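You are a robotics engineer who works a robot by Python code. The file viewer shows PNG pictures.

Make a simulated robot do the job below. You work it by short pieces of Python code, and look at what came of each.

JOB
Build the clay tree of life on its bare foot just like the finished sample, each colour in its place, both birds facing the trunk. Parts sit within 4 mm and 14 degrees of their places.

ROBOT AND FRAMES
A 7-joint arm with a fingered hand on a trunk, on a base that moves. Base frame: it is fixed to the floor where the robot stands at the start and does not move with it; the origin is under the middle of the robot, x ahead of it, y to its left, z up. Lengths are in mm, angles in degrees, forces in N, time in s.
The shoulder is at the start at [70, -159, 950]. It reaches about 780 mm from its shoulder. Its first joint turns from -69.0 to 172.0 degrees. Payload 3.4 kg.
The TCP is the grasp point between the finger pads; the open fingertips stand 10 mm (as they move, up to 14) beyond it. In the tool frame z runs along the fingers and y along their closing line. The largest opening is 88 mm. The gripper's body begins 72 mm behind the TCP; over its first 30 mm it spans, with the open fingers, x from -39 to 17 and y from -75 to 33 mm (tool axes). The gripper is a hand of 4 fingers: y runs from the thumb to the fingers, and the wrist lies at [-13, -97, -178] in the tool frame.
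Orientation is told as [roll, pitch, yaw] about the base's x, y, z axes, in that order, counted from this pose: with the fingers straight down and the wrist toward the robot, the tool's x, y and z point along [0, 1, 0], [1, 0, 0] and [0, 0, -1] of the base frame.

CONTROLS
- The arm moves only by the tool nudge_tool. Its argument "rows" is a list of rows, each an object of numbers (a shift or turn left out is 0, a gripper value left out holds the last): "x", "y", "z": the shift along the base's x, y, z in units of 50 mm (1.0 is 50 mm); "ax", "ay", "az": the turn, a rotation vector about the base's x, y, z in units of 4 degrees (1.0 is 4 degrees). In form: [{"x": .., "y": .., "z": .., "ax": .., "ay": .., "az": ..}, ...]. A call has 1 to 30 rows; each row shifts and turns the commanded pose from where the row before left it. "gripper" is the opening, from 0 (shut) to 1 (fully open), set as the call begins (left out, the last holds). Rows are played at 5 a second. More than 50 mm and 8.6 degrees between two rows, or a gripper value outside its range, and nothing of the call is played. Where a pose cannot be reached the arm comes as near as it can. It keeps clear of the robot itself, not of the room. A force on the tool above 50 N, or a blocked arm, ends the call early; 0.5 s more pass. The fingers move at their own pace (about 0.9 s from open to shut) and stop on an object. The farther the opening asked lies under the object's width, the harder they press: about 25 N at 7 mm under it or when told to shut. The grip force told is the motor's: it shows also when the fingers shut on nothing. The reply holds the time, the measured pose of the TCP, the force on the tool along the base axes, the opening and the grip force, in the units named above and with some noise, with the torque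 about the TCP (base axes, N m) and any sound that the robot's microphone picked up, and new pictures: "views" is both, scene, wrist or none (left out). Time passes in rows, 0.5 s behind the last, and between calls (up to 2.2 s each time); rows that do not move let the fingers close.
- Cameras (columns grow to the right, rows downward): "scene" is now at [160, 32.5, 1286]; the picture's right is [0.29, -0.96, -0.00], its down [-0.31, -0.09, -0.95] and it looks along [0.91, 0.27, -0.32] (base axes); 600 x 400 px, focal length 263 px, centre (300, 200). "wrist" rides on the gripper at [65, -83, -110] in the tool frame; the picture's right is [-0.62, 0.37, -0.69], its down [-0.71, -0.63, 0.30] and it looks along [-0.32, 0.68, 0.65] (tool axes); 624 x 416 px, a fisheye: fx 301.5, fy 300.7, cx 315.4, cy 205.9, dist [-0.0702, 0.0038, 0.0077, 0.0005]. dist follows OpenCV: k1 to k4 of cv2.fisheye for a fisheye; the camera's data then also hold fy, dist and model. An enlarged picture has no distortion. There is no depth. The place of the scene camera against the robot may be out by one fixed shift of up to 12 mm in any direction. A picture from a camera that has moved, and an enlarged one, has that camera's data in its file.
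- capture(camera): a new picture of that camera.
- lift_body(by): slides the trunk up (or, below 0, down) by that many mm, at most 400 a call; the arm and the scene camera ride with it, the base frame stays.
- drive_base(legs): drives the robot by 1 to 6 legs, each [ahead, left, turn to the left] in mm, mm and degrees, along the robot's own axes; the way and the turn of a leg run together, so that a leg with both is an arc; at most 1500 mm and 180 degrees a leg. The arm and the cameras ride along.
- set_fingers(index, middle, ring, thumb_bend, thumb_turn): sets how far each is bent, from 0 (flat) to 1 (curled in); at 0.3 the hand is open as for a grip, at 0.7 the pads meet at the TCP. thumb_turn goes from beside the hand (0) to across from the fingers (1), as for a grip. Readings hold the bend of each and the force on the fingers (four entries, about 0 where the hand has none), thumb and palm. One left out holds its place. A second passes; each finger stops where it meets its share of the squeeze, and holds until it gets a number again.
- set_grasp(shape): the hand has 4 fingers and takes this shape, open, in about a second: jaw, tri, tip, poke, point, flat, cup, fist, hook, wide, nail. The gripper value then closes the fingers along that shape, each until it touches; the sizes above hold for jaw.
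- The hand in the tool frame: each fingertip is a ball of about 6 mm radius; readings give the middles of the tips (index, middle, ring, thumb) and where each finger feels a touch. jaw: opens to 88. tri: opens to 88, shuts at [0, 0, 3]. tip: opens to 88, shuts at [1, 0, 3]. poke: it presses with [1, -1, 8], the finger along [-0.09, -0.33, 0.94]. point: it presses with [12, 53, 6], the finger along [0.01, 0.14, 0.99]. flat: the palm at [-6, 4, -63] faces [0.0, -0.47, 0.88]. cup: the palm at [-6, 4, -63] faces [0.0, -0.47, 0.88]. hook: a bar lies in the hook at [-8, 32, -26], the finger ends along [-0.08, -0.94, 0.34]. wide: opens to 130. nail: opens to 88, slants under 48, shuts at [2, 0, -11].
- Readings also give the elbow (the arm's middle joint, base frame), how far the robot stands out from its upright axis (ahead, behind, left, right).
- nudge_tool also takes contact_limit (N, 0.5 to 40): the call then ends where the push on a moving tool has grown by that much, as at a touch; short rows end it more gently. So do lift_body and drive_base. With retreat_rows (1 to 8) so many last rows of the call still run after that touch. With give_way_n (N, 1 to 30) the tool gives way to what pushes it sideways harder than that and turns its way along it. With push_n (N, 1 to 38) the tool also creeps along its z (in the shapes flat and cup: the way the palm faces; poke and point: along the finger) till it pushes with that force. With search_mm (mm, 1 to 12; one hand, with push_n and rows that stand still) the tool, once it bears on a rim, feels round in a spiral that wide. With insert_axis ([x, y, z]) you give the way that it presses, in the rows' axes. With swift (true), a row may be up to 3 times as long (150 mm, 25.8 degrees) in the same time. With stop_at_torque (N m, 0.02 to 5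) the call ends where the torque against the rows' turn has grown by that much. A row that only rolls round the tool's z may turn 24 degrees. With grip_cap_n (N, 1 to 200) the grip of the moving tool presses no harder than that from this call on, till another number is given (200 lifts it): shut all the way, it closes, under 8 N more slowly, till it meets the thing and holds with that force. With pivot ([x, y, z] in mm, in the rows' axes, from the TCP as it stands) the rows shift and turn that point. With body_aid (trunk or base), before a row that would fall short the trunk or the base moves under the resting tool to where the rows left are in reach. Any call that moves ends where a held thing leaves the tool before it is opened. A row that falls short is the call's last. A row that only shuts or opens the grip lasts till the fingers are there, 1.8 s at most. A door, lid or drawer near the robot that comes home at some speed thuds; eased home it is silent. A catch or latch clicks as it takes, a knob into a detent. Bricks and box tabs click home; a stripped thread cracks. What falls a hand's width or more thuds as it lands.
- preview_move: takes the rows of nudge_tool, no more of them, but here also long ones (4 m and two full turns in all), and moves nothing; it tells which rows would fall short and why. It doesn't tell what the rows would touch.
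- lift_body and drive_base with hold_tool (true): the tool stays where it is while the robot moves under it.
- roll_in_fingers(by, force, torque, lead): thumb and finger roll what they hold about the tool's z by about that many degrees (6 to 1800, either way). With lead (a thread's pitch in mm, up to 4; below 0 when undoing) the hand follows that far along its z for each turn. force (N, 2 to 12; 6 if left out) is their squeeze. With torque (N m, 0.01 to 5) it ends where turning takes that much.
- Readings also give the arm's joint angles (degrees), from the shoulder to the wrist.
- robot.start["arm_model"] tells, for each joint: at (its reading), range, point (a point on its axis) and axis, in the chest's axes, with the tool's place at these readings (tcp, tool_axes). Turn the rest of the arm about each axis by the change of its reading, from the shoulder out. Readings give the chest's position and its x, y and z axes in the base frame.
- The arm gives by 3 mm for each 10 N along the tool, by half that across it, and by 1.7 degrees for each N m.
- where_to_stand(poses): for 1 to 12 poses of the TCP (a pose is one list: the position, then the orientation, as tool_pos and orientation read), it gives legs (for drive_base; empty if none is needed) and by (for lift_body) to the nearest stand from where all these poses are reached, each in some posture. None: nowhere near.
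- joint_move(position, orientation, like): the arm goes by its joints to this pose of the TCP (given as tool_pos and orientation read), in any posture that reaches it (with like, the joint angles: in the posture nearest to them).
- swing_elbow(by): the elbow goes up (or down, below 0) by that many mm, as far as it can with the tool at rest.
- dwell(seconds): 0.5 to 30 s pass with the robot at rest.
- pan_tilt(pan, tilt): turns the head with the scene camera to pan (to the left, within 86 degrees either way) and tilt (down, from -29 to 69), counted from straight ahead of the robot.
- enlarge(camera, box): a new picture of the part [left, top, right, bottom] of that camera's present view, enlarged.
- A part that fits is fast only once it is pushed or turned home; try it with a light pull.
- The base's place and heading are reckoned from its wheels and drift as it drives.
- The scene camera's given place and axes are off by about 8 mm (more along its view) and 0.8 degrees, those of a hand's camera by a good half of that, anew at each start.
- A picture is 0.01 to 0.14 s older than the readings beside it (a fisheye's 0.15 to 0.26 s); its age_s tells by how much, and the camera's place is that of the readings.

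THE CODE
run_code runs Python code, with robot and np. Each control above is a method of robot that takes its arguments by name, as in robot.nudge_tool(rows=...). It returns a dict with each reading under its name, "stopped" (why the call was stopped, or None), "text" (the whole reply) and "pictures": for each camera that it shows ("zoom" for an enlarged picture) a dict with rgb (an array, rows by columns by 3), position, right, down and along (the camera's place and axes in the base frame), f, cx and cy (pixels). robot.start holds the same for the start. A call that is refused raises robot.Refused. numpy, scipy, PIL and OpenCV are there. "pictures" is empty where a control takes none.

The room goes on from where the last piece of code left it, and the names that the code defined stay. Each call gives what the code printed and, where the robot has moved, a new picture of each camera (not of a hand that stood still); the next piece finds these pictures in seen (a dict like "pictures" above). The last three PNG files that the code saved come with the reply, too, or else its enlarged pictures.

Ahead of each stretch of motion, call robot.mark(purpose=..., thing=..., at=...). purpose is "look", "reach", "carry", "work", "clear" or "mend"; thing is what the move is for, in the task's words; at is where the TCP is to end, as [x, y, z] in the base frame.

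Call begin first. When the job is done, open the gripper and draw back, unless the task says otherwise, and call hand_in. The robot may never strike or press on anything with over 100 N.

Request:
begin()

```text
The code runs in /workdir/runs/start0.
time_s: 0.0
tool_pos: [391.5, 135.5, 1199.9]
orientation: [0.0, 0.0, 0.0]
wrist_force: [-0.4, -0.3, -0.3]
torque: [0.0, 0.01, -0.03]
opening: 87.6
grip_force: 0.1
shape: jaw
bend: [0.3, 0.3, 0.3, 0.3, 0.97]
finger forces: [0.0, 0.0, 0.0, 0.0, 0.0, 0.0]
fingertips: [[4.8, 49.3, 1.7], [-8.8, 50.1, 1.7], [-22.6, 50.4, 0.3], [0.2, -49.6, 0.8]]
joint angles: [166.6, -16.3, 49.2, 37.3, -27.9, -95.7, 41.8]
elbow: [145.5, -58.2, 1198.8]
trunk travel left (down, up): [-572.0, 268.0]
robot x, y, heading: [0.6, 0.2, 0.0]
stands out: [456.0, 225.0, 222.0, 224.0]
chest position: [-0.2, -0.6, 949.6]
chest axes: [[1.0, 0.0, -0.0001], [0.0, 1.0, 0.0001], [0.0001, -0.0001, 1.0]]
head pan, tilt: [16.6, 18.9]
at 0 s; pictures: scene, wrist
```

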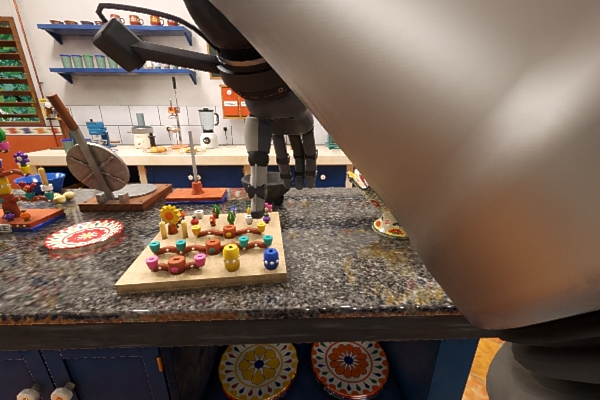

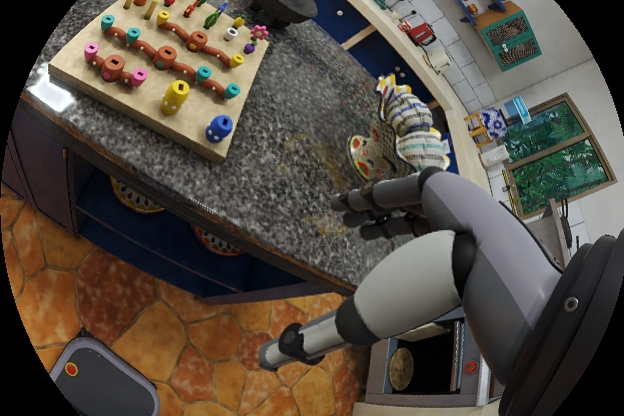

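```python
print(robot.start.keys())
for k,v in robot.start.items():
    if k not in('pictures',): print(k, v)
for c,p in robot.start['pictures'].items():
    print(c,{k:(v if k!='rgb' else v.shape) for k,v in p.items()})
z=robot.enlarge(camera='scene',box=[110,180,300,306])
print({k:(v if k!='rgb' else v.shape) for k,v in z['pictures']['zoom'].items()})
z2=robot.enlarge(camera='scene',box=[0,110,150,250])
z3=robot.enlarge(camera='scene',box=[140,115,270,215])
```

```text
dict_keys(['stopped', 'text', 'time_s', 'tool_pos', 'orientation', 'wrist_force', 'torque', 'opening', 'grip_force', 'shape', 'bend', 'finger forces', 'fingertips', 'joint angles', 'elbow', 'trunk travel left (down, up)', 'robot x, y, heading', 'stands out', 'chest position', 'chest axes', 'head pan, tilt', 'pictures', 'arm_model'])
stopped None
text time_s: 0.0
tool_pos: [391.5, 135.5, 1199.9]
orientation: [0.0, 0.0, 0.0]
wrist_force: [-0.4, -0.3, -0.3]
torque: [0.0, 0.01, -0.03]
opening: 87.6
grip_force: 0.1
shape: jaw
bend: [0.3, 0.3, 0.3, 0.3, 0.97]
finger forces: [0.0, 0.0, 0.0, 0.0, 0.0, 0.0]
fingertips: [[4.8, 49.3, 1.7], [-8.8, 50.1, 1.7], [-22.6, 50.4, 0.3], [0.2, -49.6, 0.8]]
joint angles: [166.6, -16.3, 49.2, 37.3, -27.9, -95.7, 41.8]
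elbow: [145.5, -58.2, 1198.8]
trunk travel left (down, up): [-572.0, 268.0]
robot x, y, heading: [0.6, 0.2, 0.0]
stands out: [456.0, 225.0, 222.0, 224.0]
chest position: [-0.2, -0.6, 949.6]
chest axes: [[1.0, 0.0, -0.0001], [0.0, 1.0, 0.0001], [0.0001, -0.0001, 1.0]]
head pan, tilt: [16.6, 18.9]
time_s 0.0
tool_pos [391.5, 135.5, 1199.9]
orientation [0.0, 0.0, 0.0]
wrist_force [-0.4, -0.3, -0.3]
torque [0.0, 0.01, -0.03]
opening 87.6
grip_force 0.1
shape jaw
bend [0.3, 0.3, 0.3, 0.3, 0.97]
finger forces [0.0, 0.0, 0.0, 0.0, 0.0, 0.0]
fingertips [[4.8, 49.3, 1.7], [-8.8, 50.1, 1.7], [-22.6, 50.4, 0.3], [0.2, -49.6, 0.8]]
joint angles [166.6, -16.3, 49.2, 37.3, -27.9, -95.7, 41.8]
elbow [145.5, -58.2, 1198.8]
trunk travel left (down, up) [-572.0, 268.0]
robot x, y, heading [0.6, 0.2, 0.0]
stands out [456.0, 225.0, 222.0, 224.0]
chest position [-0.2, -0.6, 949.6]
chest axes [[1.0, 0.0, -0.0001], [0.0, 1.0, 0.0001], [0.0001, -0.0001, 1.0]]
head pan, tilt [16.6, 18.9]
arm_model {'at': [166.61, -16.27, 49.19, 37.31, -27.93, -95.73, 41.82], 'range': [[-66.0, 170.0], [-23.0, 147.0], [-147.0, 147.0], [2.0, 144.0], [-164.0, 164.0], [-115.0, 115.0], [-172.0, 172.0]], 'point': [[69.9, -92.0, 0.3], [69.9, -158.6, 0.3], [88.5, -135.1, 78.7], [148.8, -59.5, 251.3], [189.1, -9.1, 324.8], [294.9, 122.7, 429.3], [328.0, 122.7, 385.4]], 'axis': [[0.0, -1.0, 0.0001], [0.9728, 0.0, -0.2315], [0.2222, 0.2803, 0.9338], [-0.7787, 0.6273, -0.003], [0.5323, 0.6633, 0.526], [0.5325, -0.7454, 0.401], [0.6016, 0.0001, -0.7988]], 'slides': [False, False, False, False, False, False, False], 'tcp': [391.7, 135.4, 251.5], 'tool_axes': [[0.0001, 1.0, 0.0002], [1.0, -0.0001, -0.0002], [-0.0002, 0.0002, -1.0]]}
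scene {'position': array([ 160. ,   32.5, 1286. ]), 'right': array([ 2.854e-01, -9.584e-01, -2.000e-04]), 'down': array([-0.31  , -0.0921, -0.9463]), 'along': array([ 0.9069,  0.2701, -0.3234]), 'f': 262.9, 'cx': 300.0, 'cy': 200.0, 'age_s': 0.099, 'rgb': (400, 600, 3)}
wrist {'position': array([ 307. ,  199.2, 1310.4]), 'right': array([ 0.3677, -0.6209,  0.6923]), 'down': array([-0.6293, -0.7143, -0.3063]), 'along': array([ 0.6847, -0.323 , -0.6534]), 'f': 301.5, 'cx': 315.4, 'cy': 205.9, 'fy': 300.7, 'dist': array([-0.0702,  0.0038,  0.0077,  0.0005]), 'model': 'fisheye', 'age_s': 0.19, 'rgb': (416, 624, 3)}
{'position': array([ 160. ,   32.5, 1286. ]), 'right': array([ 2.854e-01, -9.584e-01, -2.000e-04]), 'down': array([-0.31  , -0.0921, -0.9463]), 'along': array([ 0.9069,  0.2701, -0.3234]), 'f': 830.3, 'cx': 600.0, 'cy': 64.2, 'age_s': 0.099, 'rgb': (400, 600, 3)}
at 0 s; pictures: 002_zoom.png, 003_zoom.png, 004_zoom.png
```

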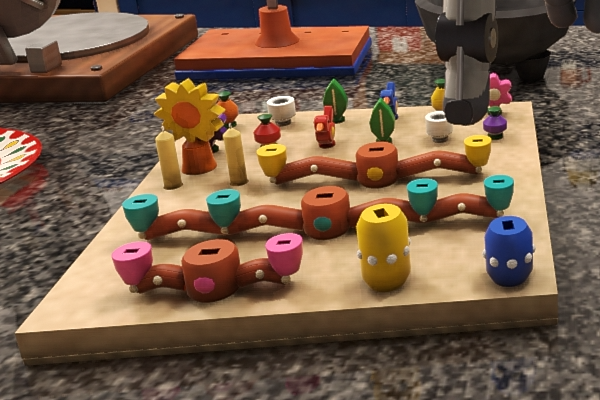

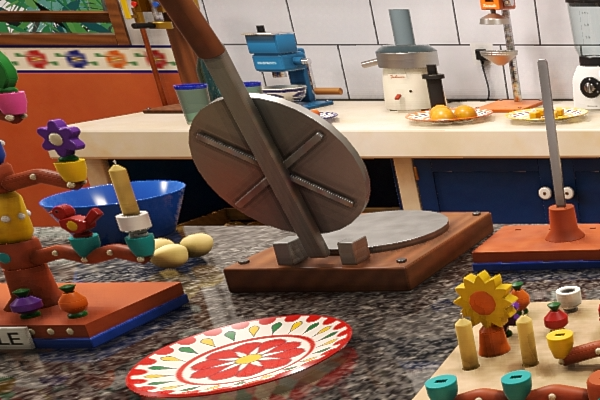

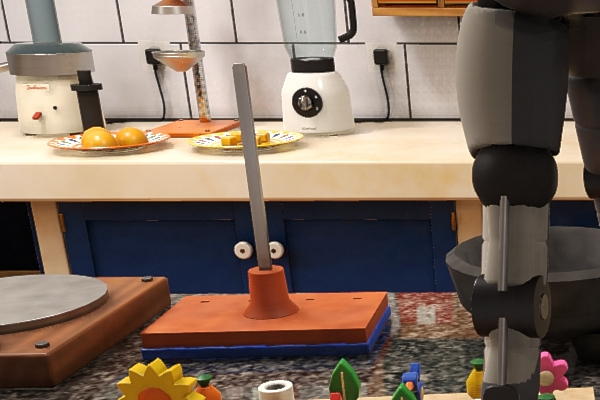

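```python
import numpy as np, cv2, pickle, os
from PIL import Image
PICS={}
def keep(name,p):
    PICS[name]=p
    Image.fromarray(p['rgb']).save(name+'.png')
    return p
PICS['s0']=robot.start['pictures']['scene']; PICS['w0']=robot.start['pictures']['wrist']
PICS['z0_board']=z['pictures']['zoom'];PICS['z0_foot']=z3['pictures']['zoom']
robot.mark(purpose='look',thing='finished sample',at=[391.5,135.5,1199.9])
r=robot.pan_tilt(pan=48,tilt=18)
print(r['text'])
PICS['s1']=r['pictures']['scene']
```

```text
time_s: 1.0
tool_pos: [391.5, 135.5, 1199.9]
orientation: [0.0, 0.0, 0.0]
wrist_force: [-0.1, 0.4, -0.2]
torque: [0.0, 0.0, -0.01]
opening: 87.6
grip_force: 0.0
shape: jaw
bend: [0.3, 0.3, 0.3, 0.3, 0.97]
finger forces: [0.1, 0.1, 0.0, 0.1, 0.1, 0.0]
fingertips: [[4.8, 49.3, 1.7], [-8.8, 50.1, 1.7], [-22.6, 50.4, 0.3], [0.2, -49.6, 0.8]]
joint angles: [166.6, -16.3, 49.2, 37.3, -27.9, -95.7, 41.8]
elbow: [145.5, -58.2, 1198.8]
trunk travel left (down, up): [-572.0, 268.0]
robot x, y, heading: [0.6, 0.2, 0.0]
stands out: [456.0, 225.0, 222.0, 224.0]
chest position: [-0.2, -0.6, 949.6]
chest axes: [[1.0, 0.0, -0.0001], [0.0, 1.0, 0.0001], [0.0001, -0.0001, 1.0]]
head pan, tilt: [16.6, 18.9]
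cut short: leg 1
at 1 s; pictures: scene, wrist
```

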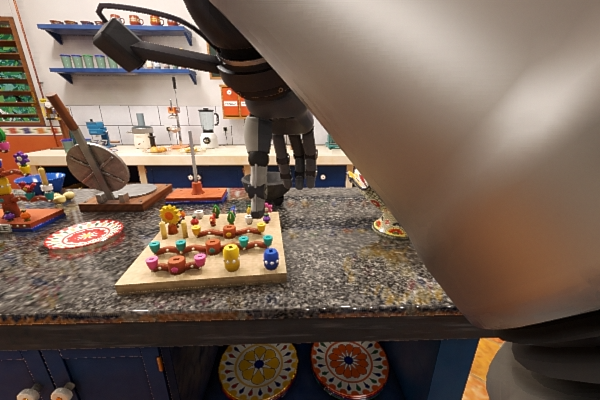

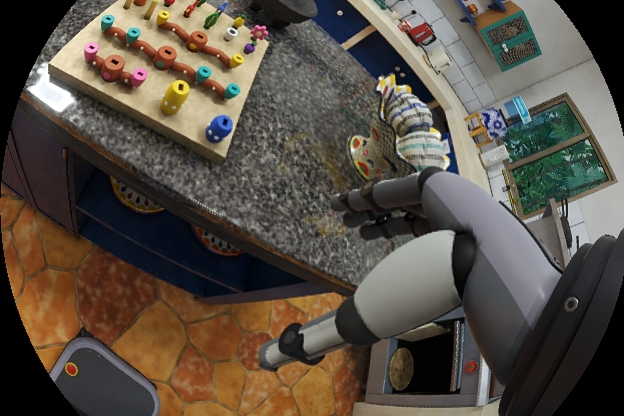

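```python
print({k:v for k,v in r.items() if k not in('pictures','text')})
def ray(p,u,v):
    if p.get('model')=='fisheye':
        K=np.array([[p['f'],0,p['cx']],[0,p['fy'],p['cy']],[0,0,1]])
        xd=(u-p['cx'])/p['f']; yd=(v-p['cy'])/p['fy']
        td=np.hypot(xd,yd); k=p['dist']; t=td
        for _ in range(30):
            f=t*(1+k[0]*t**2+k[1]*t**4+k[2]*t**6+k[3]*t**8)-td
            df=1+3*k[0]*t**2+5*k[1]*t**4+7*k[2]*t**6+9*k[3]*t**8
            t-=f/df
        s=np.sin(t)/max(td,1e-9)
        c=np.array([xd*s,yd*s,np.cos(t)])
    else:
        c=np.array([(u-p['cx'])/p['f'],(v-p['cy'])/p.get('fy',p['f']),1.0])
    d=c[0]*np.array(p['right'])+c[1]*np.array(p['down'])+c[2]*np.array(p['along'])
    return np.array(p['position'],float),d/np.linalg.norm(d)
def proj(p,X):
    X=np.atleast_2d(np.array(X,float))-np.array(p['position'])
    c=np.stack([X@np.array(p['right']),X@np.array(p['down']),X@np.array(p['along'])],1)
    if p.get('model')=='fisheye':
        rr=np.hypot(c[:,0],c[:,1]); t=np.arctan2(rr,c[:,2]);k=p['dist']
        td=t*(1+k[0]*t**2+k[1]*t**4+k[2]*t**6+k[3]*t**8)
        o=np.stack([p['cx']+p['f']*td*c[:,0]/rr,p['cy']+p['fy']*td*c[:,1]/rr],1)
    else:
        o=np.stack([p['cx']+p['f']*c[:,0]/c[:,2],p['cy']+p.get('fy',p['f'])*c[:,1]/c[:,2]],1)
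    return o[0] if len(o)==1 else o
def tri(*obs):
    A=np.zeros((3,3));b=np.zeros(3);R=[]
    for p,u,v in obs:
        o,d=ray(p,u,v);M=np.eye(3)-np.outer(d,d);A+=M;b+=M@o;R.append((o,d))
    X=np.linalg.solve(A,b)
    return X,[round(float(np.linalg.norm(np.cross(X-o,d))),1) for o,d in R]
def onz(p,u,v,z):
    o,d=ray(p,u,v);return o+d*(z-o[2])/d[2]
np.set_printoptions(precision=1,suppress=True)
zw=robot.enlarge(camera='wrist',box=[40,0,290,167])
PICS['zw0']=zw['pictures']['zoom']
print({k:(v if k!='rgb' else v.shape) for k,v in zw['pictures']['zoom'].items()})
print(tri((PICS['s0'],287,272),(PICS['w0'],226,156)))
print(tri((PICS['s0'],116,284),(PICS['w0'],49,64)))
```

```text
{'stopped': None, 'time_s': 1.0, 'tool_pos': [391.5, 135.5, 1199.9], 'orientation': [0.0, 0.0, 0.0], 'wrist_force': [-0.1, 0.4, -0.2], 'torque': [0.0, 0.0, -0.01], 'opening': 87.6, 'grip_force': 0.0, 'shape': 'jaw', 'bend': [0.3, 0.3, 0.3, 0.3, 0.97], 'finger forces': [0.1, 0.1, 0.0, 0.1, 0.1, 0.0], 'fingertips': [[4.8, 49.3, 1.7], [-8.8, 50.1, 1.7], [-22.6, 50.4, 0.3], [0.2, -49.6, 0.8]], 'joint angles': [166.6, -16.3, 49.2, 37.3, -27.9, -95.7, 41.8], 'elbow': [145.5, -58.2, 1198.8], 'trunk travel left (down, up)': [-572.0, 268.0], 'robot x, y, heading': [0.6, 0.2, 0.0], 'stands out': [456.0, 225.0, 222.0, 224.0], 'chest position': [-0.2, -0.6, 949.6], 'chest axes': [[1.0, 0.0, -0.0001], [0.0, 1.0, 0.0001], [0.0001, -0.0001, 1.0]], 'head pan, tilt': [16.6, 18.9], 'cut short': 'leg 1'}
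{'position': array([ 307. ,  199.2, 1310.4]), 'right': array([ 0.4, -0.6,  0.7]), 'down': array([-0.6, -0.7, -0.3]), 'along': array([ 0.7, -0.3, -0.7]), 'f': 303.0, 'cx': 649.6, 'cy': 649.6, 'age_s': 0.191, 'rgb': (624, 624, 3)}
(array([597.7, 194.3, 966.7]), [4.1, 4.1])
(array([445.3, 469.2, 990. ]), [5.3, 5.3])
at 1 s; pictures: 007_zoom.png
```

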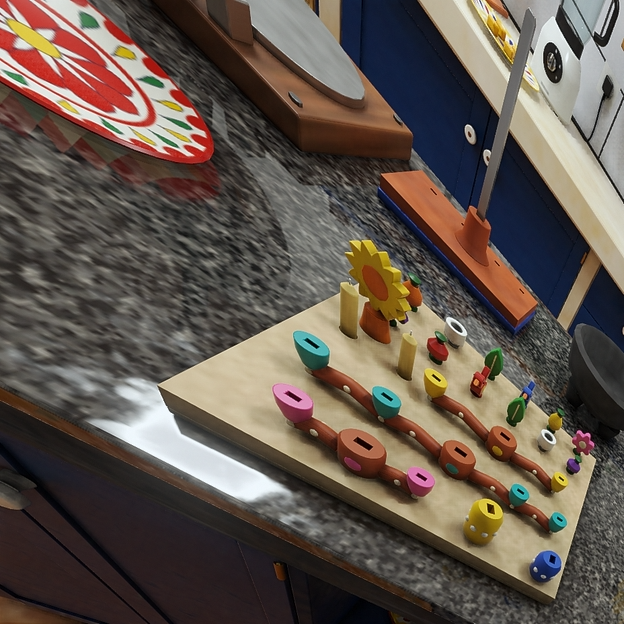

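```python
np.set_printoptions(precision=2,suppress=True)
zb=PICS['z0_board'];zf=PICS['z0_foot'];zw0=PICS['zw0']
for n,a,b in [('boardFL',(zb,18,331),(zw0,159,386)),('boardFR',(zb,557,292),(zw0,554,598)),('boardBR',(zb,532,102),(zw0,596,457)),
 ('rodtop',(zf,239,65),(zw0,530,12)),('rodbot',(zf,265,268),(zw0,481,214)),('footFL',(zf,140,335),(zw0,380,182)),('footFR',(zf,367,339),(zw0,515,326)),
 ('yellow',(zb,381,213),(zw0,487,507)),('blue',(zb,508,224),(zw0,548,558)),('hub1',(zb,210,251),(zw0,364,443)),('hub2',(zb,324,194),(zw0,459,451)),('hub3',(zb,377,149),(zw0,503,436))]:
    print(n,*tri(a,b))
for uv in [(0,321),(200,317),(455,309)]:
    print(onz(PICS['s0'],*uv,960))
for uv in [(0,222),(65,213),(30,232)]:
    print('sample',onz(PICS['s0'],*uv,965))
print(r['pictures']['scene']['position'])
za=robot.enlarge(camera='scene',box=[0,120,75,240])
zc=robot.enlarge(camera='scene',box=[150,195,220,245])
zd=robot.enlarge(camera='scene',box=[210,195,285,245])
```

```text
boardFL [447.27 474.11 986.52] [5.8, 5.8]
boardFR [592.39 194.07 969.59] [4.4, 4.4]
boardBR [942.76 346.15 952.22] [4.5, 4.5]
rodtop [1030.21  741.21 1205.63] [9.5, 9.5]
rodbot [ 991.48  708.98 1018.84] [7.4, 7.4]
footFL [ 809.42  692.67 1012.17] [7.1, 7.1]
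footFR [972.17 589.76 962.68] [7.8, 7.8]
yellow [ 572.94  309.83 1018.7 ] [7.0, 7.0]
blue [ 603.23  233.83 1005.48] [7.0, 7.0]
hub1 [ 525.62  404.54 1003.87] [5.9, 5.9]
hub2 [ 613.86  381.76 1001.67] [6.5, 6.5]
hub3 [700.17 390.87 997.05] [7.2, 7.2]
[348.43 600.26 960.  ]
[449.18 292.46 960.  ]
[ 591.1  -119.21  960.  ]
sample [ 603.   1114.34  965.  ]
sample [ 712.15 1006.08  965.  ]
sample [581.82 942.81 965.  ]
[ 160.    32.5 1286. ]
at 1 s; pictures: 008_zoom.png, 009_zoom.png, 010_zoom.png
```

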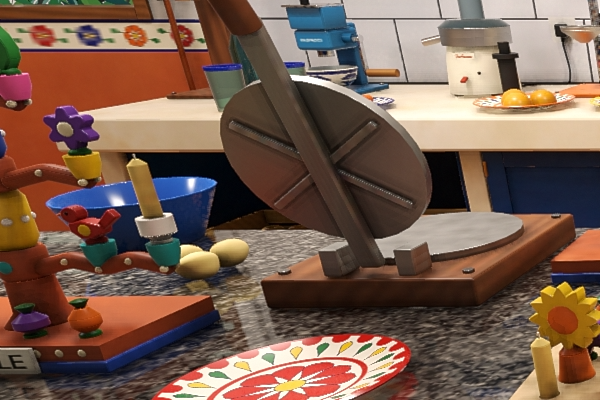

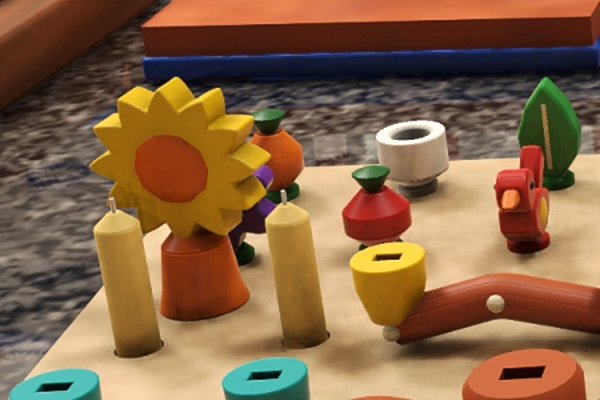

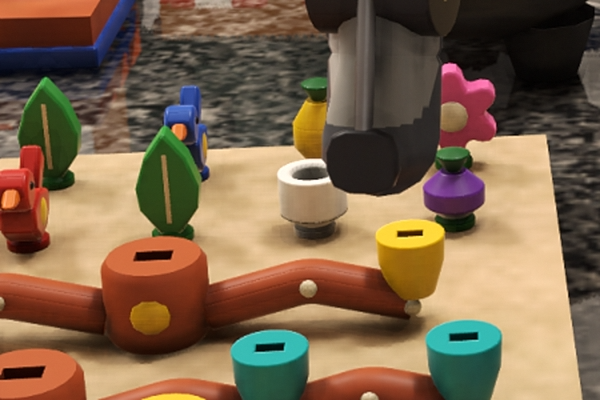

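```python
import time
PICS['z0_a']=zc['pictures']['zoom'];PICS['z0_b']=zd['pictures']['zoom'];PICS['z0_s']=za['pictures']['zoom']
# more sharp pictures from this first stand for later calibration
for i,b in enumerate([[110,235,210,302],[200,235,300,302],[150,125,250,192],[150,175,250,242]]):
    PICS['z0_%d'%i]=robot.enlarge(camera='scene',box=b)['pictures']['zoom']
for i,b in enumerate([[45,10,145,110],[130,60,245,175],[150,0,275,110],[80,0,200,70]]):
    PICS['zw0_%d'%i]=robot.enlarge(camera='wrist',box=b)['pictures']['zoom']
robot.mark(purpose='reach',thing='parts on the board (trunk to working height)',at=[391.5,135.5,1199.9])
r=robot.lift_body(by=260,hold_tool=True)
print(r['text'])
```

```text
time_s: 1.5
tool_pos: [391.5, 135.5, 1199.9]
orientation: [0.0, 0.0, 0.0]
wrist_force: [0.0, -0.2, -0.3]
torque: [0.0, 0.01, 0.0]
opening: 87.6
grip_force: 0.0
shape: jaw
bend: [0.3, 0.3, 0.3, 0.3, 0.97]
finger forces: [0.0, 0.0, 0.0, 0.0, 0.1, 0.1]
fingertips: [[4.8, 49.3, 1.7], [-8.8, 50.1, 1.7], [-22.6, 50.4, 0.3], [0.2, -49.6, 0.8]]
joint angles: [166.6, -16.3, 49.2, 37.3, -27.9, -95.7, 41.8]
elbow: [145.5, -58.2, 1198.8]
out of reach, approached as far as the arm can: row 1
trunk travel left (down, up): [-573.0, 267.0]
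robot x, y, heading: [0.6, 0.2, 0.0]
stands out: [456.0, 225.0, 222.0, 224.0]
chest position: [-0.2, -0.6, 949.6]
chest axes: [[1.0, 0.0, -0.0001], [0.0, 1.0, 0.0001], [0.0001, -0.0001, 1.0]]
head pan, tilt: [16.6, 18.9]
at 2 s; pictures: scene, wrist, 016_zoom.png, 017_zoom.png, 018_zoom.png
```

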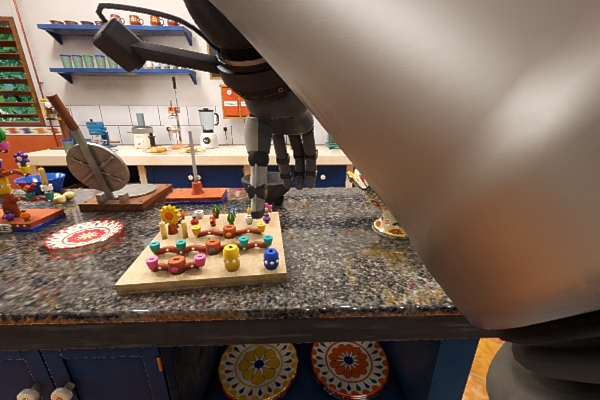

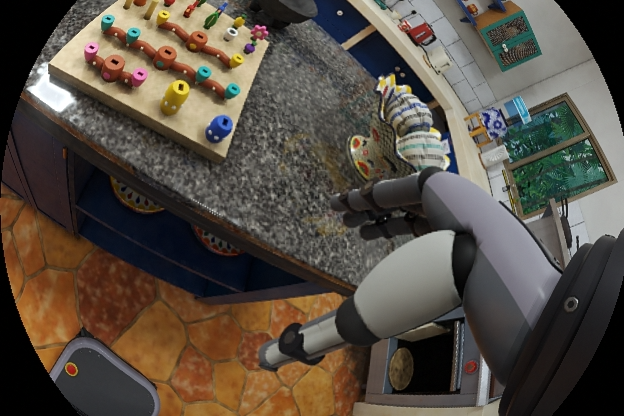

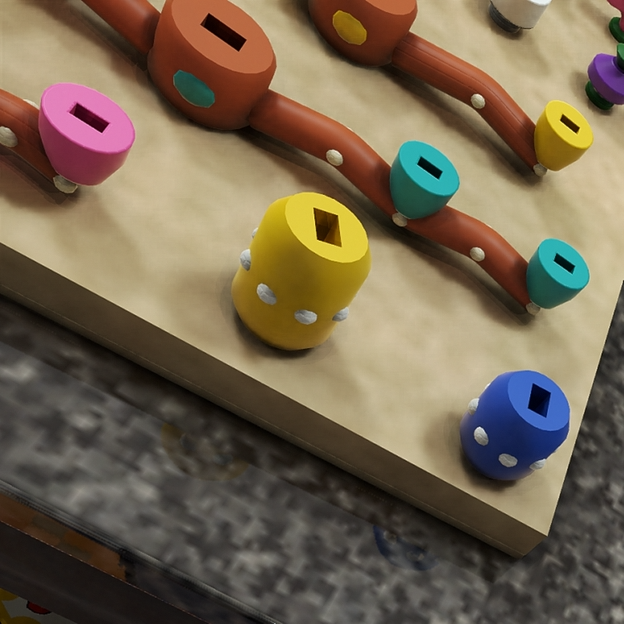

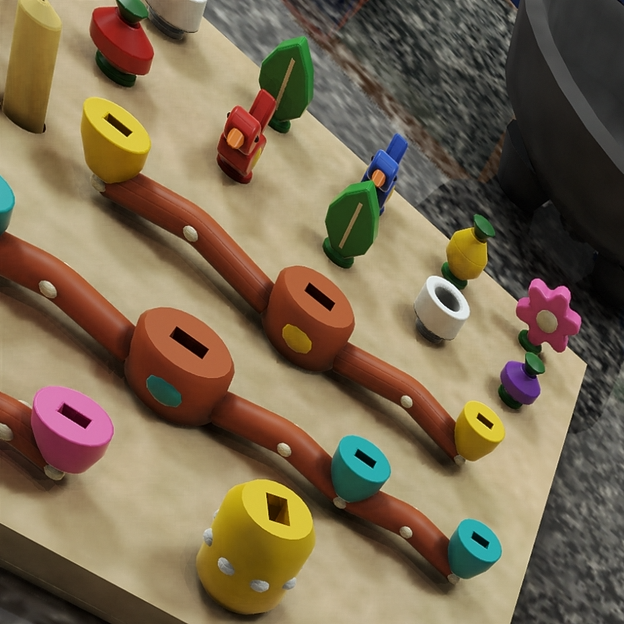

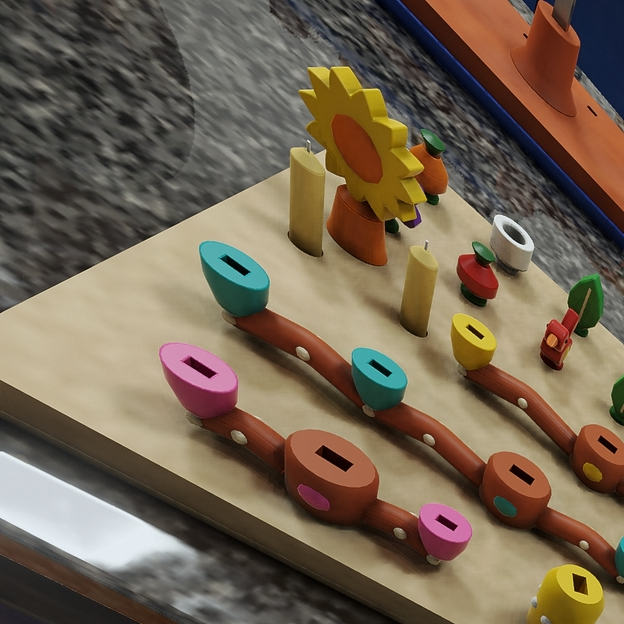

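```python
robot.mark(purpose='reach',thing='parts on the board (trunk to working height)',at=[391.5,135.5,1460])
r=robot.lift_body(by=260)
print(r['text'])
PICS['s2']=robot.capture(camera='scene')['pictures']['scene']
PICS['w2']=robot.capture(camera='wrist')['pictures']['wrist']
print({k:v for k,v in PICS['s2'].items() if k!='rgb'})
```

```text
time_s: 5.2
tool_pos: [392.4, 134.0, 1460.1]
orientation: [0.1, 0.0, 0.0]
wrist_force: [-0.5, 1.0, 0.7]
torque: [-0.01, -0.01, 0.02]
opening: 87.6
grip_force: 0.1
shape: jaw
bend: [0.3, 0.3, 0.3, 0.3, 0.97]
finger forces: [0.1, 0.1, 0.0, 0.0, 0.0, 0.0]
fingertips: [[4.8, 49.3, 1.7], [-8.8, 50.1, 1.7], [-22.6, 50.4, 0.3], [0.2, -49.6, 0.8]]
joint angles: [166.3, -16.5, 49.3, 36.5, -28.1, -96.1, 41.7]
elbow: [150.4, -59.5, 1459.9]
trunk travel left (down, up): [-833.0, 7.0]
robot x, y, heading: [0.6, 0.2, 0.0]
stands out: [456.0, 225.0, 222.0, 224.0]
chest position: [0.4, 0.1, 1207.9]
chest axes: [[1.0, 0.0, -0.0003], [0.0, 1.0, 0.0], [0.0003, 0.0, 1.0]]
head pan, tilt: [16.6, 18.9]
{'position': array([ 160.2,   32.7, 1544.9]), 'right': array([ 0.29, -0.96, -0.  ]), 'down': array([-0.31, -0.09, -0.95]), 'along': array([ 0.91,  0.27, -0.32]), 'f': 262.9, 'cx': 300.0, 'cy': 200.0, 'age_s': 0.118}
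at 5 s; pictures: scene, wrist
```

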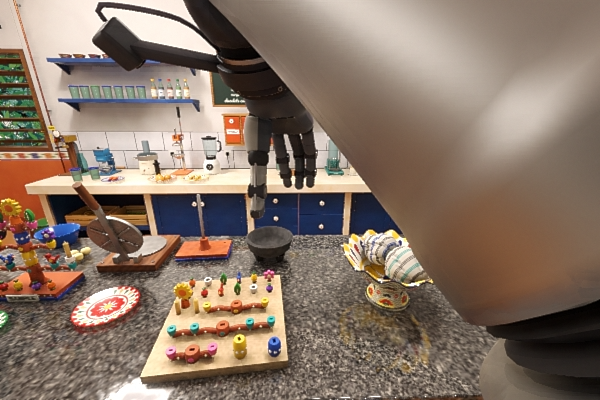

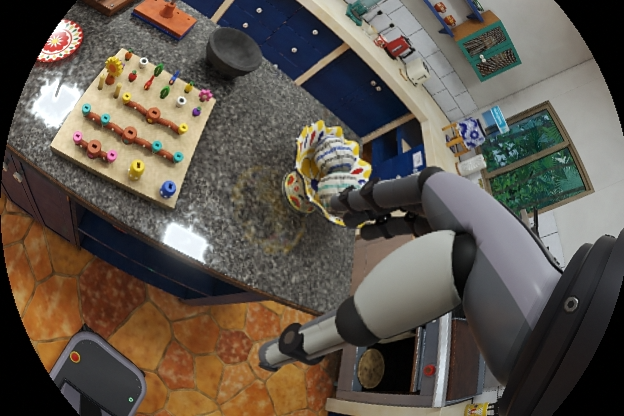

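```python
def zoom(name,cam,box):
    p=robot.enlarge(camera=cam,box=box)['pictures']['zoom']; PICS[name]=p; return p
zoom('z2_board','scene',[130,265,310,385])
zoom('z2_foot','scene',[150,185,270,265])
zoom('z2_s','scene',[0,190,100,310])
```

```text
at 5 s; pictures: 025_zoom.png, 026_zoom.png, 027_zoom.png
```

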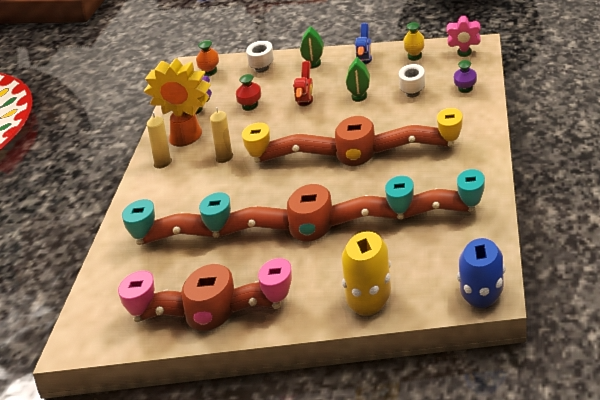

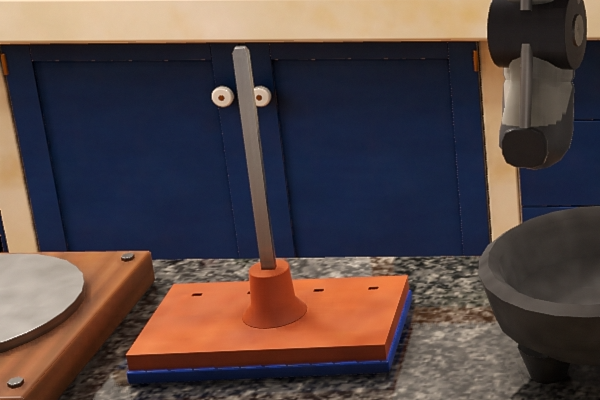

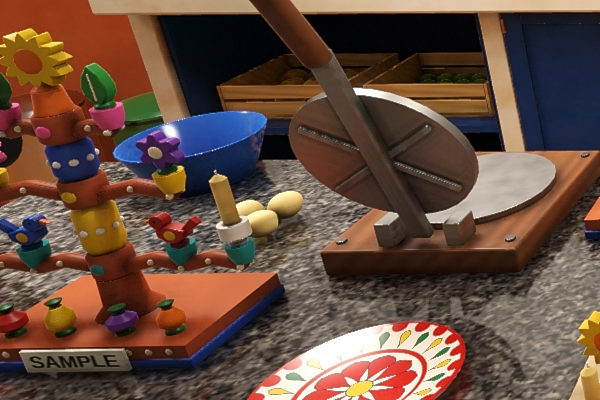

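```python
zb2=PICS['z2_board'];zf2=PICS['z2_foot'];s0=PICS['s0'];s2=PICS['s2']
for n,a,b in [('boardFL',(zb,18,331),(zb2,34,375)),('boardFR',(zb,557,292),(zb2,526,316)),('boardBR',(zb,532,102),(zb2,499,34)),
 ('rodtop',(zf,239,64),(zf2,241,47)),('rodbot',(zf,265,269),(zf2,268,267)),('footFL',(zf,140,335),(zf2,126,356)),('footFR',(zf,367,330),(zf2,386,344)),('footBR',(zf,388,292),(zf2,409,275)),
 ('footFLb',(zf,142,361),(zf2,129,384)),('slotL',(zf,205,301),(zf2,197,294)),('slotR',(zf,361,297),(zf2,373,288)),
 ('yellow',(zb,381,213),(zb2,365,245)),('blue',(zb,508,224),(zb2,480,251)),('hub1',(zb,210,251),(zb2,208,281)),('hub2',(zb,324,194),(zb2,308,197)),('hub3',(zb,377,149),(zb2,354,127)),
 ('teal1',(zb,140,201),(zb2,138,210)),('teal4',(zb,499,181),(zb2,471,179)),('pinkfl',(zb,494,91),(zb2,463,37))]:
    print(n,*tri(a,b))
for uv in [(0,321),(200,317),(455,309),(300,188),(350,188)]:
    print(onz(PICS['s0'],*uv,950))
for uv in [(90,238),(240,235),(340,234),(495,340)]:
    print(onz(PICS['s2'],*uv,950))
```

```text
boardFL [484.13 520.39 950.7 ] [0.5, 0.5]
boardFR [629.79 204.39 946.52] [0.5, 0.5]
boardBR [958.54 350.08 949.24] [1.2, 1.2]
rodtop [1048.06  744.07 1209.35] [0.2, 0.2]
rodbot [1047.92  745.59 1003.39] [0.2, 0.2]
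footFL [950.99 824.02 955.06] [0.2, 0.2]
footFR [1037.57  624.94  951.47] [0.6, 0.6]
footBR [1147.86  666.9   957.2 ] [0.2, 0.2]
footFLb [949.34 824.97 928.31] [0.6, 0.6]
slotL [1054.91  833.3   959.28] [0.1, 0.1]
slotR [1110.48  679.73  960.78] [2.5, 2.5]
yellow [ 608.51  325.13 1001.13] [0.0, 0.0]
blue [638.91 243.83 989.01] [0.7, 0.7]
hub1 [564.66 434.84 977.5 ] [0.2, 0.2]
hub2 [657.07 406.7  979.11] [0.3, 0.3]
hub3 [744.37 412.49 978.46] [0.7, 0.7]
teal1 [602.26 530.6  982.26] [0.0, 0.0]
teal4 [712.3  282.15 981.61] [0.5, 0.5]
pinkfl [898.31 367.8  982.16] [1.0, 1.0]
[354.21 617.67 950.  ]
[458.05 300.44 950.  ]
[ 604.32 -123.86  950.  ]
[1264.45  361.42  950.  ]
[1329.37  142.84  950.  ]
[ 979.63 1354.    950.  ]
[1219.37  663.33  950.  ]
[1374.21  182.56  950.  ]
[ 845.54 -319.49  950.  ]
at 5 s; pictures: none, as the robot has not moved
```

```python
ZC=928
E0=np.array([onz(s0,*uv,ZC) for uv in [(0,321),(200,317),(455,309)]]);print(E0)
E1=np.array([onz(zf2,*uv,ZC) for uv in [(160,259),(470,256)]]+[onz(s2,340,234,ZC)]);print(E1)
d=E0[2]-E0[0];d/=np.linalg.norm(d);n=np.array([-d[1],d[0],0]);print(n,np.degrees(np.arctan2(n[1],n[0])))
print(E0@n,E1@n, np.array([1048,745,0])@n)
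w2=PICS['w2'];w0=PICS['w0']
for uv in [(52,149),(200,262),(330,318),(352,300),(355,230),(330,110),(270,62),(200,12)]:
    X=onz(w2,*uv,ZC);print(uv,X,X@n,X@d)
for a,b in [((72,369),(75,357)),((88,337),(88,331)),((158,395),(146,385))]:
    print(tri((w0,*a),(w2,*b)))
zoom('zw2_a','wrist',[0,260,234,416])
zoom('zw2_b','wrist',[250,200,560,416])
zoom('zw2_c','wrist',[150,0,460,206])
```

```text
[[ 366.93  655.99  928.  ]
 [ 477.57  317.98  928.  ]
 [ 633.41 -134.1   928.  ]]
[[1155.02  962.53  928.  ]
 [1252.14  660.02  928.  ]
 [1419.11  188.1   928.  ]]
[0.95 0.32 0.  ] 18.638150036733016
[557.34 554.15 557.34] [1402.06 1397.4  1404.8 ] 1231.133279007968
(52, 149) [464.73 510.25 928.  ] 603.4255116344461 -334.9664612973379
(200, 262) [565.2   64.54 928.  ] 556.1831941545402 119.47820837304198
(330, 318) [ 699.53 -354.44  928.  ] 549.5684269344541 559.4101212676143
(352, 300) [ 810.53 -413.76  928.  ] 635.7868460720933 651.1015248996638
(355, 230) [1050.22 -306.7   928.  ] 897.11962532219 626.2548437982346
(330, 110) [1434.5    54.78  928.  ] 1376.773731496136 406.54789608215316
(270, 62) [1317.05  371.2   928.  ] 1366.6083544028104 69.1848448979088
(200, 12) [1197.11  715.58  928.  ] 1363.023169093595 -295.4697338367028
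(array([ 41.84, 120.66, 109.82]), [0.5, 0.5])
(array([189.52, 130.73,  -6.23]), [2.1, 2.1])
(array([ 147.96, -310.78, -156.04]), [10.4, 10.4])
at 5 s; pictures: 028_zoom.png, 029_zoom.png, 030_zoom.png
```

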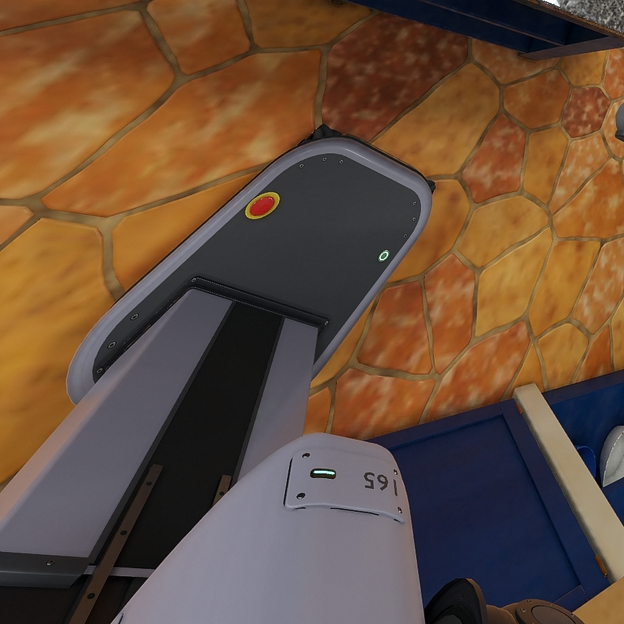

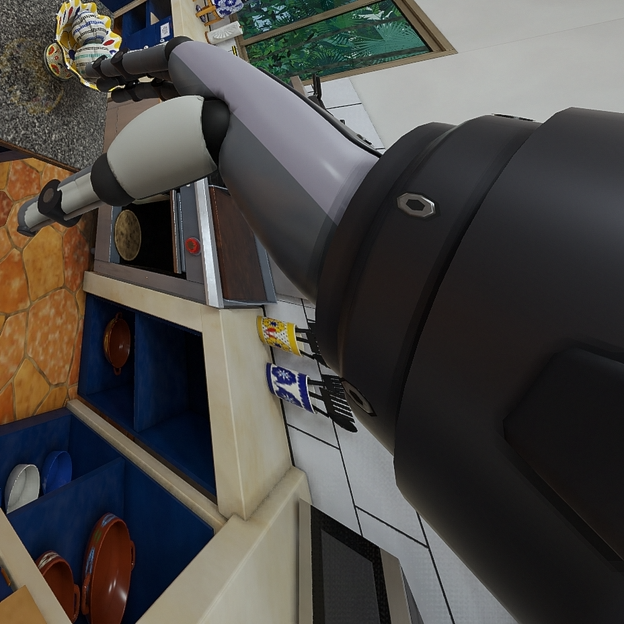

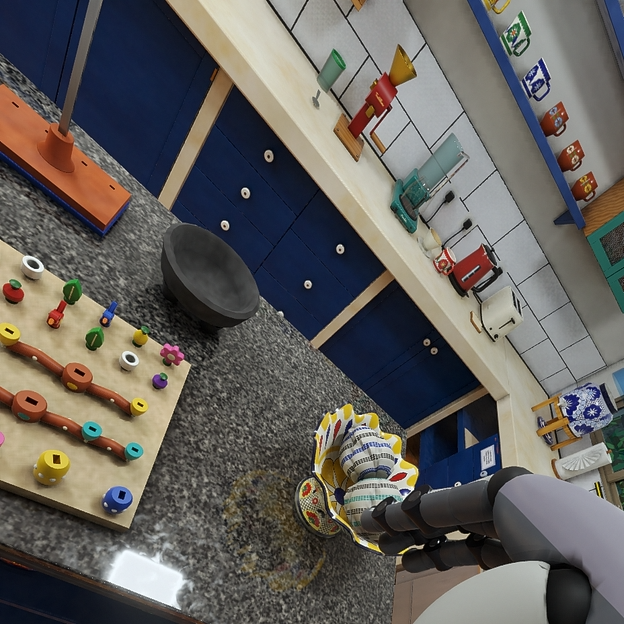

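```python
from scipy.spatial.transform import Rotation as Rot
from scipy.optimize import least_squares
AM=robot.start['arm_model']
Q0=np.array(AM['at']);RNG=np.array(AM['range']);PT=np.array(AM['point']);AX=np.array(AM['axis']);AX/=np.linalg.norm(AX,axis=1)[:,None]
R0=np.array([[0,1,0],[1,0,0],[0,0,-1.]]).T
def rodr(a,t):
    K=np.array([[0,-a[2],a[1]],[a[2],0,-a[0]],[-a[1],a[0],0]]);return np.eye(3)+np.sin(t)*K+(1-np.cos(t))*K@K
def fk(q,full=False):
    R=np.eye(3);t=np.zeros(3);P=[];A=[]
    for i in range(7):
        P.append(R@PT[i]+t);A.append(R@AX[i])
        Ri=rodr(AX[i],np.radians(q[i]-Q0[i]));ti=PT[i]-Ri@PT[i]
        t=R@ti+t;R=R@Ri
    p=R@np.array(AM['tcp'])+t;Rt=R@R0
    return (p,Rt,np.array(P),np.array(A)) if full else (p,Rt)
def ori2R(o): return Rot.from_euler('xyz',o,degrees=True).as_matrix()@R0
def R2ori(R): return Rot.from_matrix(R@R0.T).as_euler('xyz',degrees=True)
def Rz(a): return Rot.from_euler('z',a,degrees=True).as_matrix()
def Rx(a): return Rot.from_euler('x',a,degrees=True).as_matrix()
def Ry(a): return Rot.from_euler('y',a,degrees=True).as_matrix()
MID=RNG.mean(1);HALF=(RNG[:,1]-RNG[:,0])/2
def ik(p,R,q0,it=150,null=0.0):
    q=np.array(q0,float)
    for k in range(it):
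        pp,RR,P,A=fk(q,True)
        e=np.r_[(p-pp)/200,Rot.from_matrix(R@RR.T).as_rotvec()]
        J=np.vstack([np.cross(A,pp-P).T/200,A.T])
        Jp=J.T@np.linalg.inv(J@J.T+1e-3*np.eye(6))
        dq=Jp@e
        if null and k<it-30:
            g=-((q-MID)/HALF)**5*null
            dq+=(np.eye(7)-Jp@J)@g
        elif np.abs(e).max()<2e-4: break
        m=np.abs(dq).max()
        if m>0.3:dq*=0.3/m
        q=np.clip(q+np.degrees(dq),RNG[:,0],RNG[:,1])
    pp,RR=fk(q)
    return q,np.linalg.norm(p-pp),np.degrees(np.linalg.norm(Rot.from_matrix(R@RR.T).as_rotvec()))
print(fk([166.3, -16.5, 49.3, 36.5, -28.1, -96.1, 41.7]))
p,R,P,A=fk([0,0,0,2,0,0,0],True);print(p,R,P,A,sep='\n')
rng=np.random.default_rng(0)
for tgt,o in [([500,-100,-180],[0,0,0]),([450,-150,-200],[0,0,45]),([680,-159,-200],[0,0,0]),([400,-159,20],[0,0,0])]:
    print(tgt,o)
    for k in range(5):
        q,e1,e2=ik(np.array(tgt,float),ori2R(o),[40+rng.normal()*20,30+rng.normal()*20,rng.normal()*30,70,rng.normal()*90,rng.normal()*50,rng.normal()*90],null=0.3)
        print(q,round(e1,1),round(e2,1),fk(q,True)[2][3])
```

```text
(array([391.9 , 135.79, 252.5 ]), array([[-0.,  1.,  0.],
       [ 1.,  0.,  0.],
       [ 0.,  0., -1.]]))
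[  23.18 -146.05 -771.57]
[[-0.    0.78 -0.63]
 [ 1.    0.   -0.  ]
 [-0.   -0.63 -0.78]]
[[  69.9   -92.      0.3 ]
 [  69.9  -158.6     0.31]
 [  69.96 -158.63  -83.62]
 [  41.41 -158.69 -279.39]
 [  66.71 -158.68 -373.87]
 [  59.78 -158.7  -572.46]
 [  57.89 -158.72 -627.41]]
[[ 0.   -1.    0.  ]
 [-1.    0.   -0.  ]
 [ 0.   -0.   -1.  ]
 [ 0.    1.   -0.  ]
 [-0.03 -0.   -1.  ]
 [-0.   -1.    0.  ]
 [-0.03 -0.   -1.  ]]
[500, -100, -180] [0, 0, 0]
[151.71  -5.38   6.02 119.78  32.12   6.04 -24.56] 0.0 0.0 [ 226.69 -129.43  231.84]
[151.92  -7.59   4.85 119.78  13.33   5.2   -4.34] 0.0 0.0 [ 225.3  -119.31  231.29]
[ -58.25  133.08 -126.77  119.82 -116.43  -57.81   81.86] 0.0 0.0 [ 255.61 -347.26   95.05]
[151.96  -8.56   4.1  118.97 164.    -4.48 172.  ] 14.4 33.5 [ 224.87 -115.    230.8 ]
[152.02  -8.77   4.23 119.77   1.39   5.05   8.37] 0.0 0.0 [ 224.55 -113.92  230.81]
[450, -150, -200] [0, 0, 45]
[149.21   5.33 -10.85 121.68 -97.55  31.58  48.4 ] 0.0 0.0 [ 236.24 -189.98  224.78]
[149.97  42.35   8.68 121.68 139.9   11.09 151.69] 0.0 0.0 [ 199.18 -343.86  167.66]
[149.97  42.35   8.68 121.68 139.9   11.09 151.69] 0.0 0.0 [ 199.18 -343.86  167.66]
[110.69  73.15  62.64 121.68 -90.64 -43.59   2.9 ] 0.0 0.0 [ 173.07 -418.94   25.27]
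[151.12  33.77   3.53 121.67  12.03  -8.89 -76.04] 0.0 0.0 [ 207.54 -312.67  191.  ]
[680, -159, -200] [0, 0, 0]
[120.29   6.05   6.66  64.61 -17.85 -19.59  10.12] 0.0 0.0 [ 324.64 -184.81  116.34]
[ 115.04  -17.38  -32.     64.62 -112.31   30.26  139.26] 0.0 0.0 [326.07 -89.54  93.33]
[111.46  25.06  41.86  64.62 -77.74 -34.85  39.62] 0.0 0.0 [ 320.96 -259.86   76.2 ]
[120.23   6.51   7.39  64.61 -19.79 -19.74  11.4 ] 0.0 0.0 [ 324.58 -186.73  116.03]
[120.23   3.9    3.35  63.61 164.    20.12 172.  ] 19.6 19.0 [ 325.41 -175.99  116.29]
[400, -159, 20] [0, 0, 0]
[  79.97  -23.   -147.    133.09  -84.06  115.    112.34] 173.9 32.8 [333.59 -63.61 -21.91]
[ 170.    -23.    -17.81  131.73 -131.08   49.39  136.75] 145.4 30.0 [141.9  -57.38 252.53]
[135.7   68.02  84.02 127.13 -86.12 -89.71  58.94] 0.0 0.0 [ 163.52 -407.34   92.01]
[  79.97  -23.   -147.    133.09  -84.06  115.    112.34] 173.9 32.8 [333.59 -63.61 -21.91]
[161.48  59.59  54.29 122.7  101.64  76.91 172.  ] 36.5 64.4 [ 136.98 -388.09  148.22]
at 5 s; pictures: none, as the robot has not moved
```

```python
RI=Rz(18.64)
def isl(X): return RI.T@np.array(X)
zoom('z2_a','scene',[168,268,238,315]);zoom('z2_b','scene',[218,265,288,312]);zoom('z2_c','scene',[155,315,255,382]);zoom('z2_d','scene',[215,305,295,365])
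zoom('z2_far','scene',[130,150,370,260])
```

```text
at 5 s; pictures: 033_zoom.png, 034_zoom.png, 035_zoom.png
```

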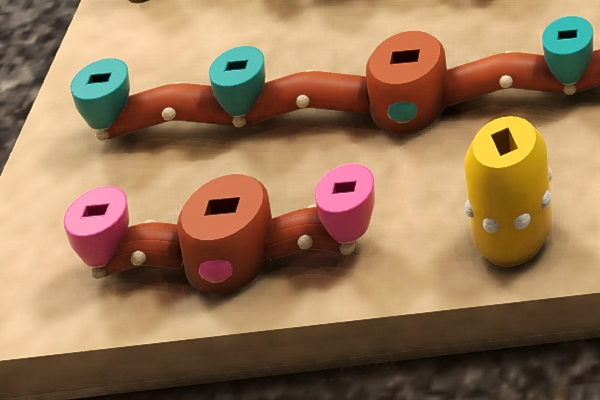

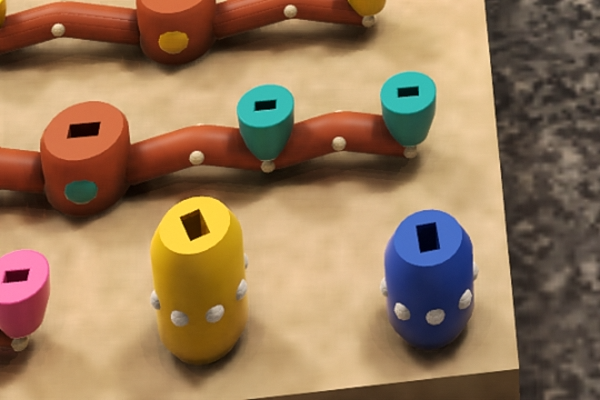

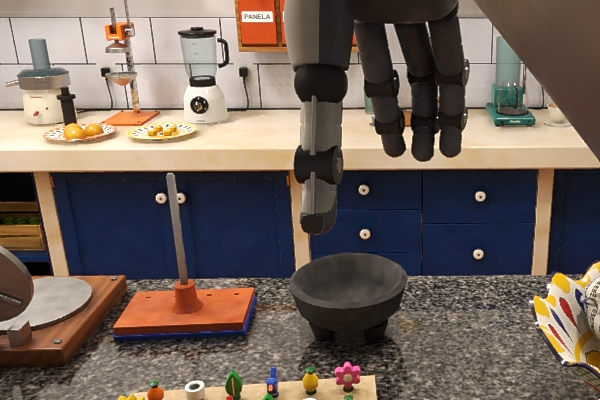

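```python
def show(name,p=None,scale=1,pts=None,grid=0):
    p=PICS[name] if p is None else p
    im=p['rgb'].copy() if isinstance(p,dict) else p.copy()
    if scale!=1: im=cv2.resize(im,None,fx=scale,fy=scale,interpolation=cv2.INTER_CUBIC)
    if pts is not None:
        for u,v in np.atleast_2d(pts):
            cv2.drawMarker(im,(int(round((u+.5)*scale-.5)),int(round((v+.5)*scale-.5))),(0,255,0),cv2.MARKER_CROSS,7,1)
    Image.fromarray(im).save('v_'+name+'.png')
show('z2_a');show('z2_b')
```

```text
at 5 s; pictures: v_z2_a.png, v_z2_b.png
```

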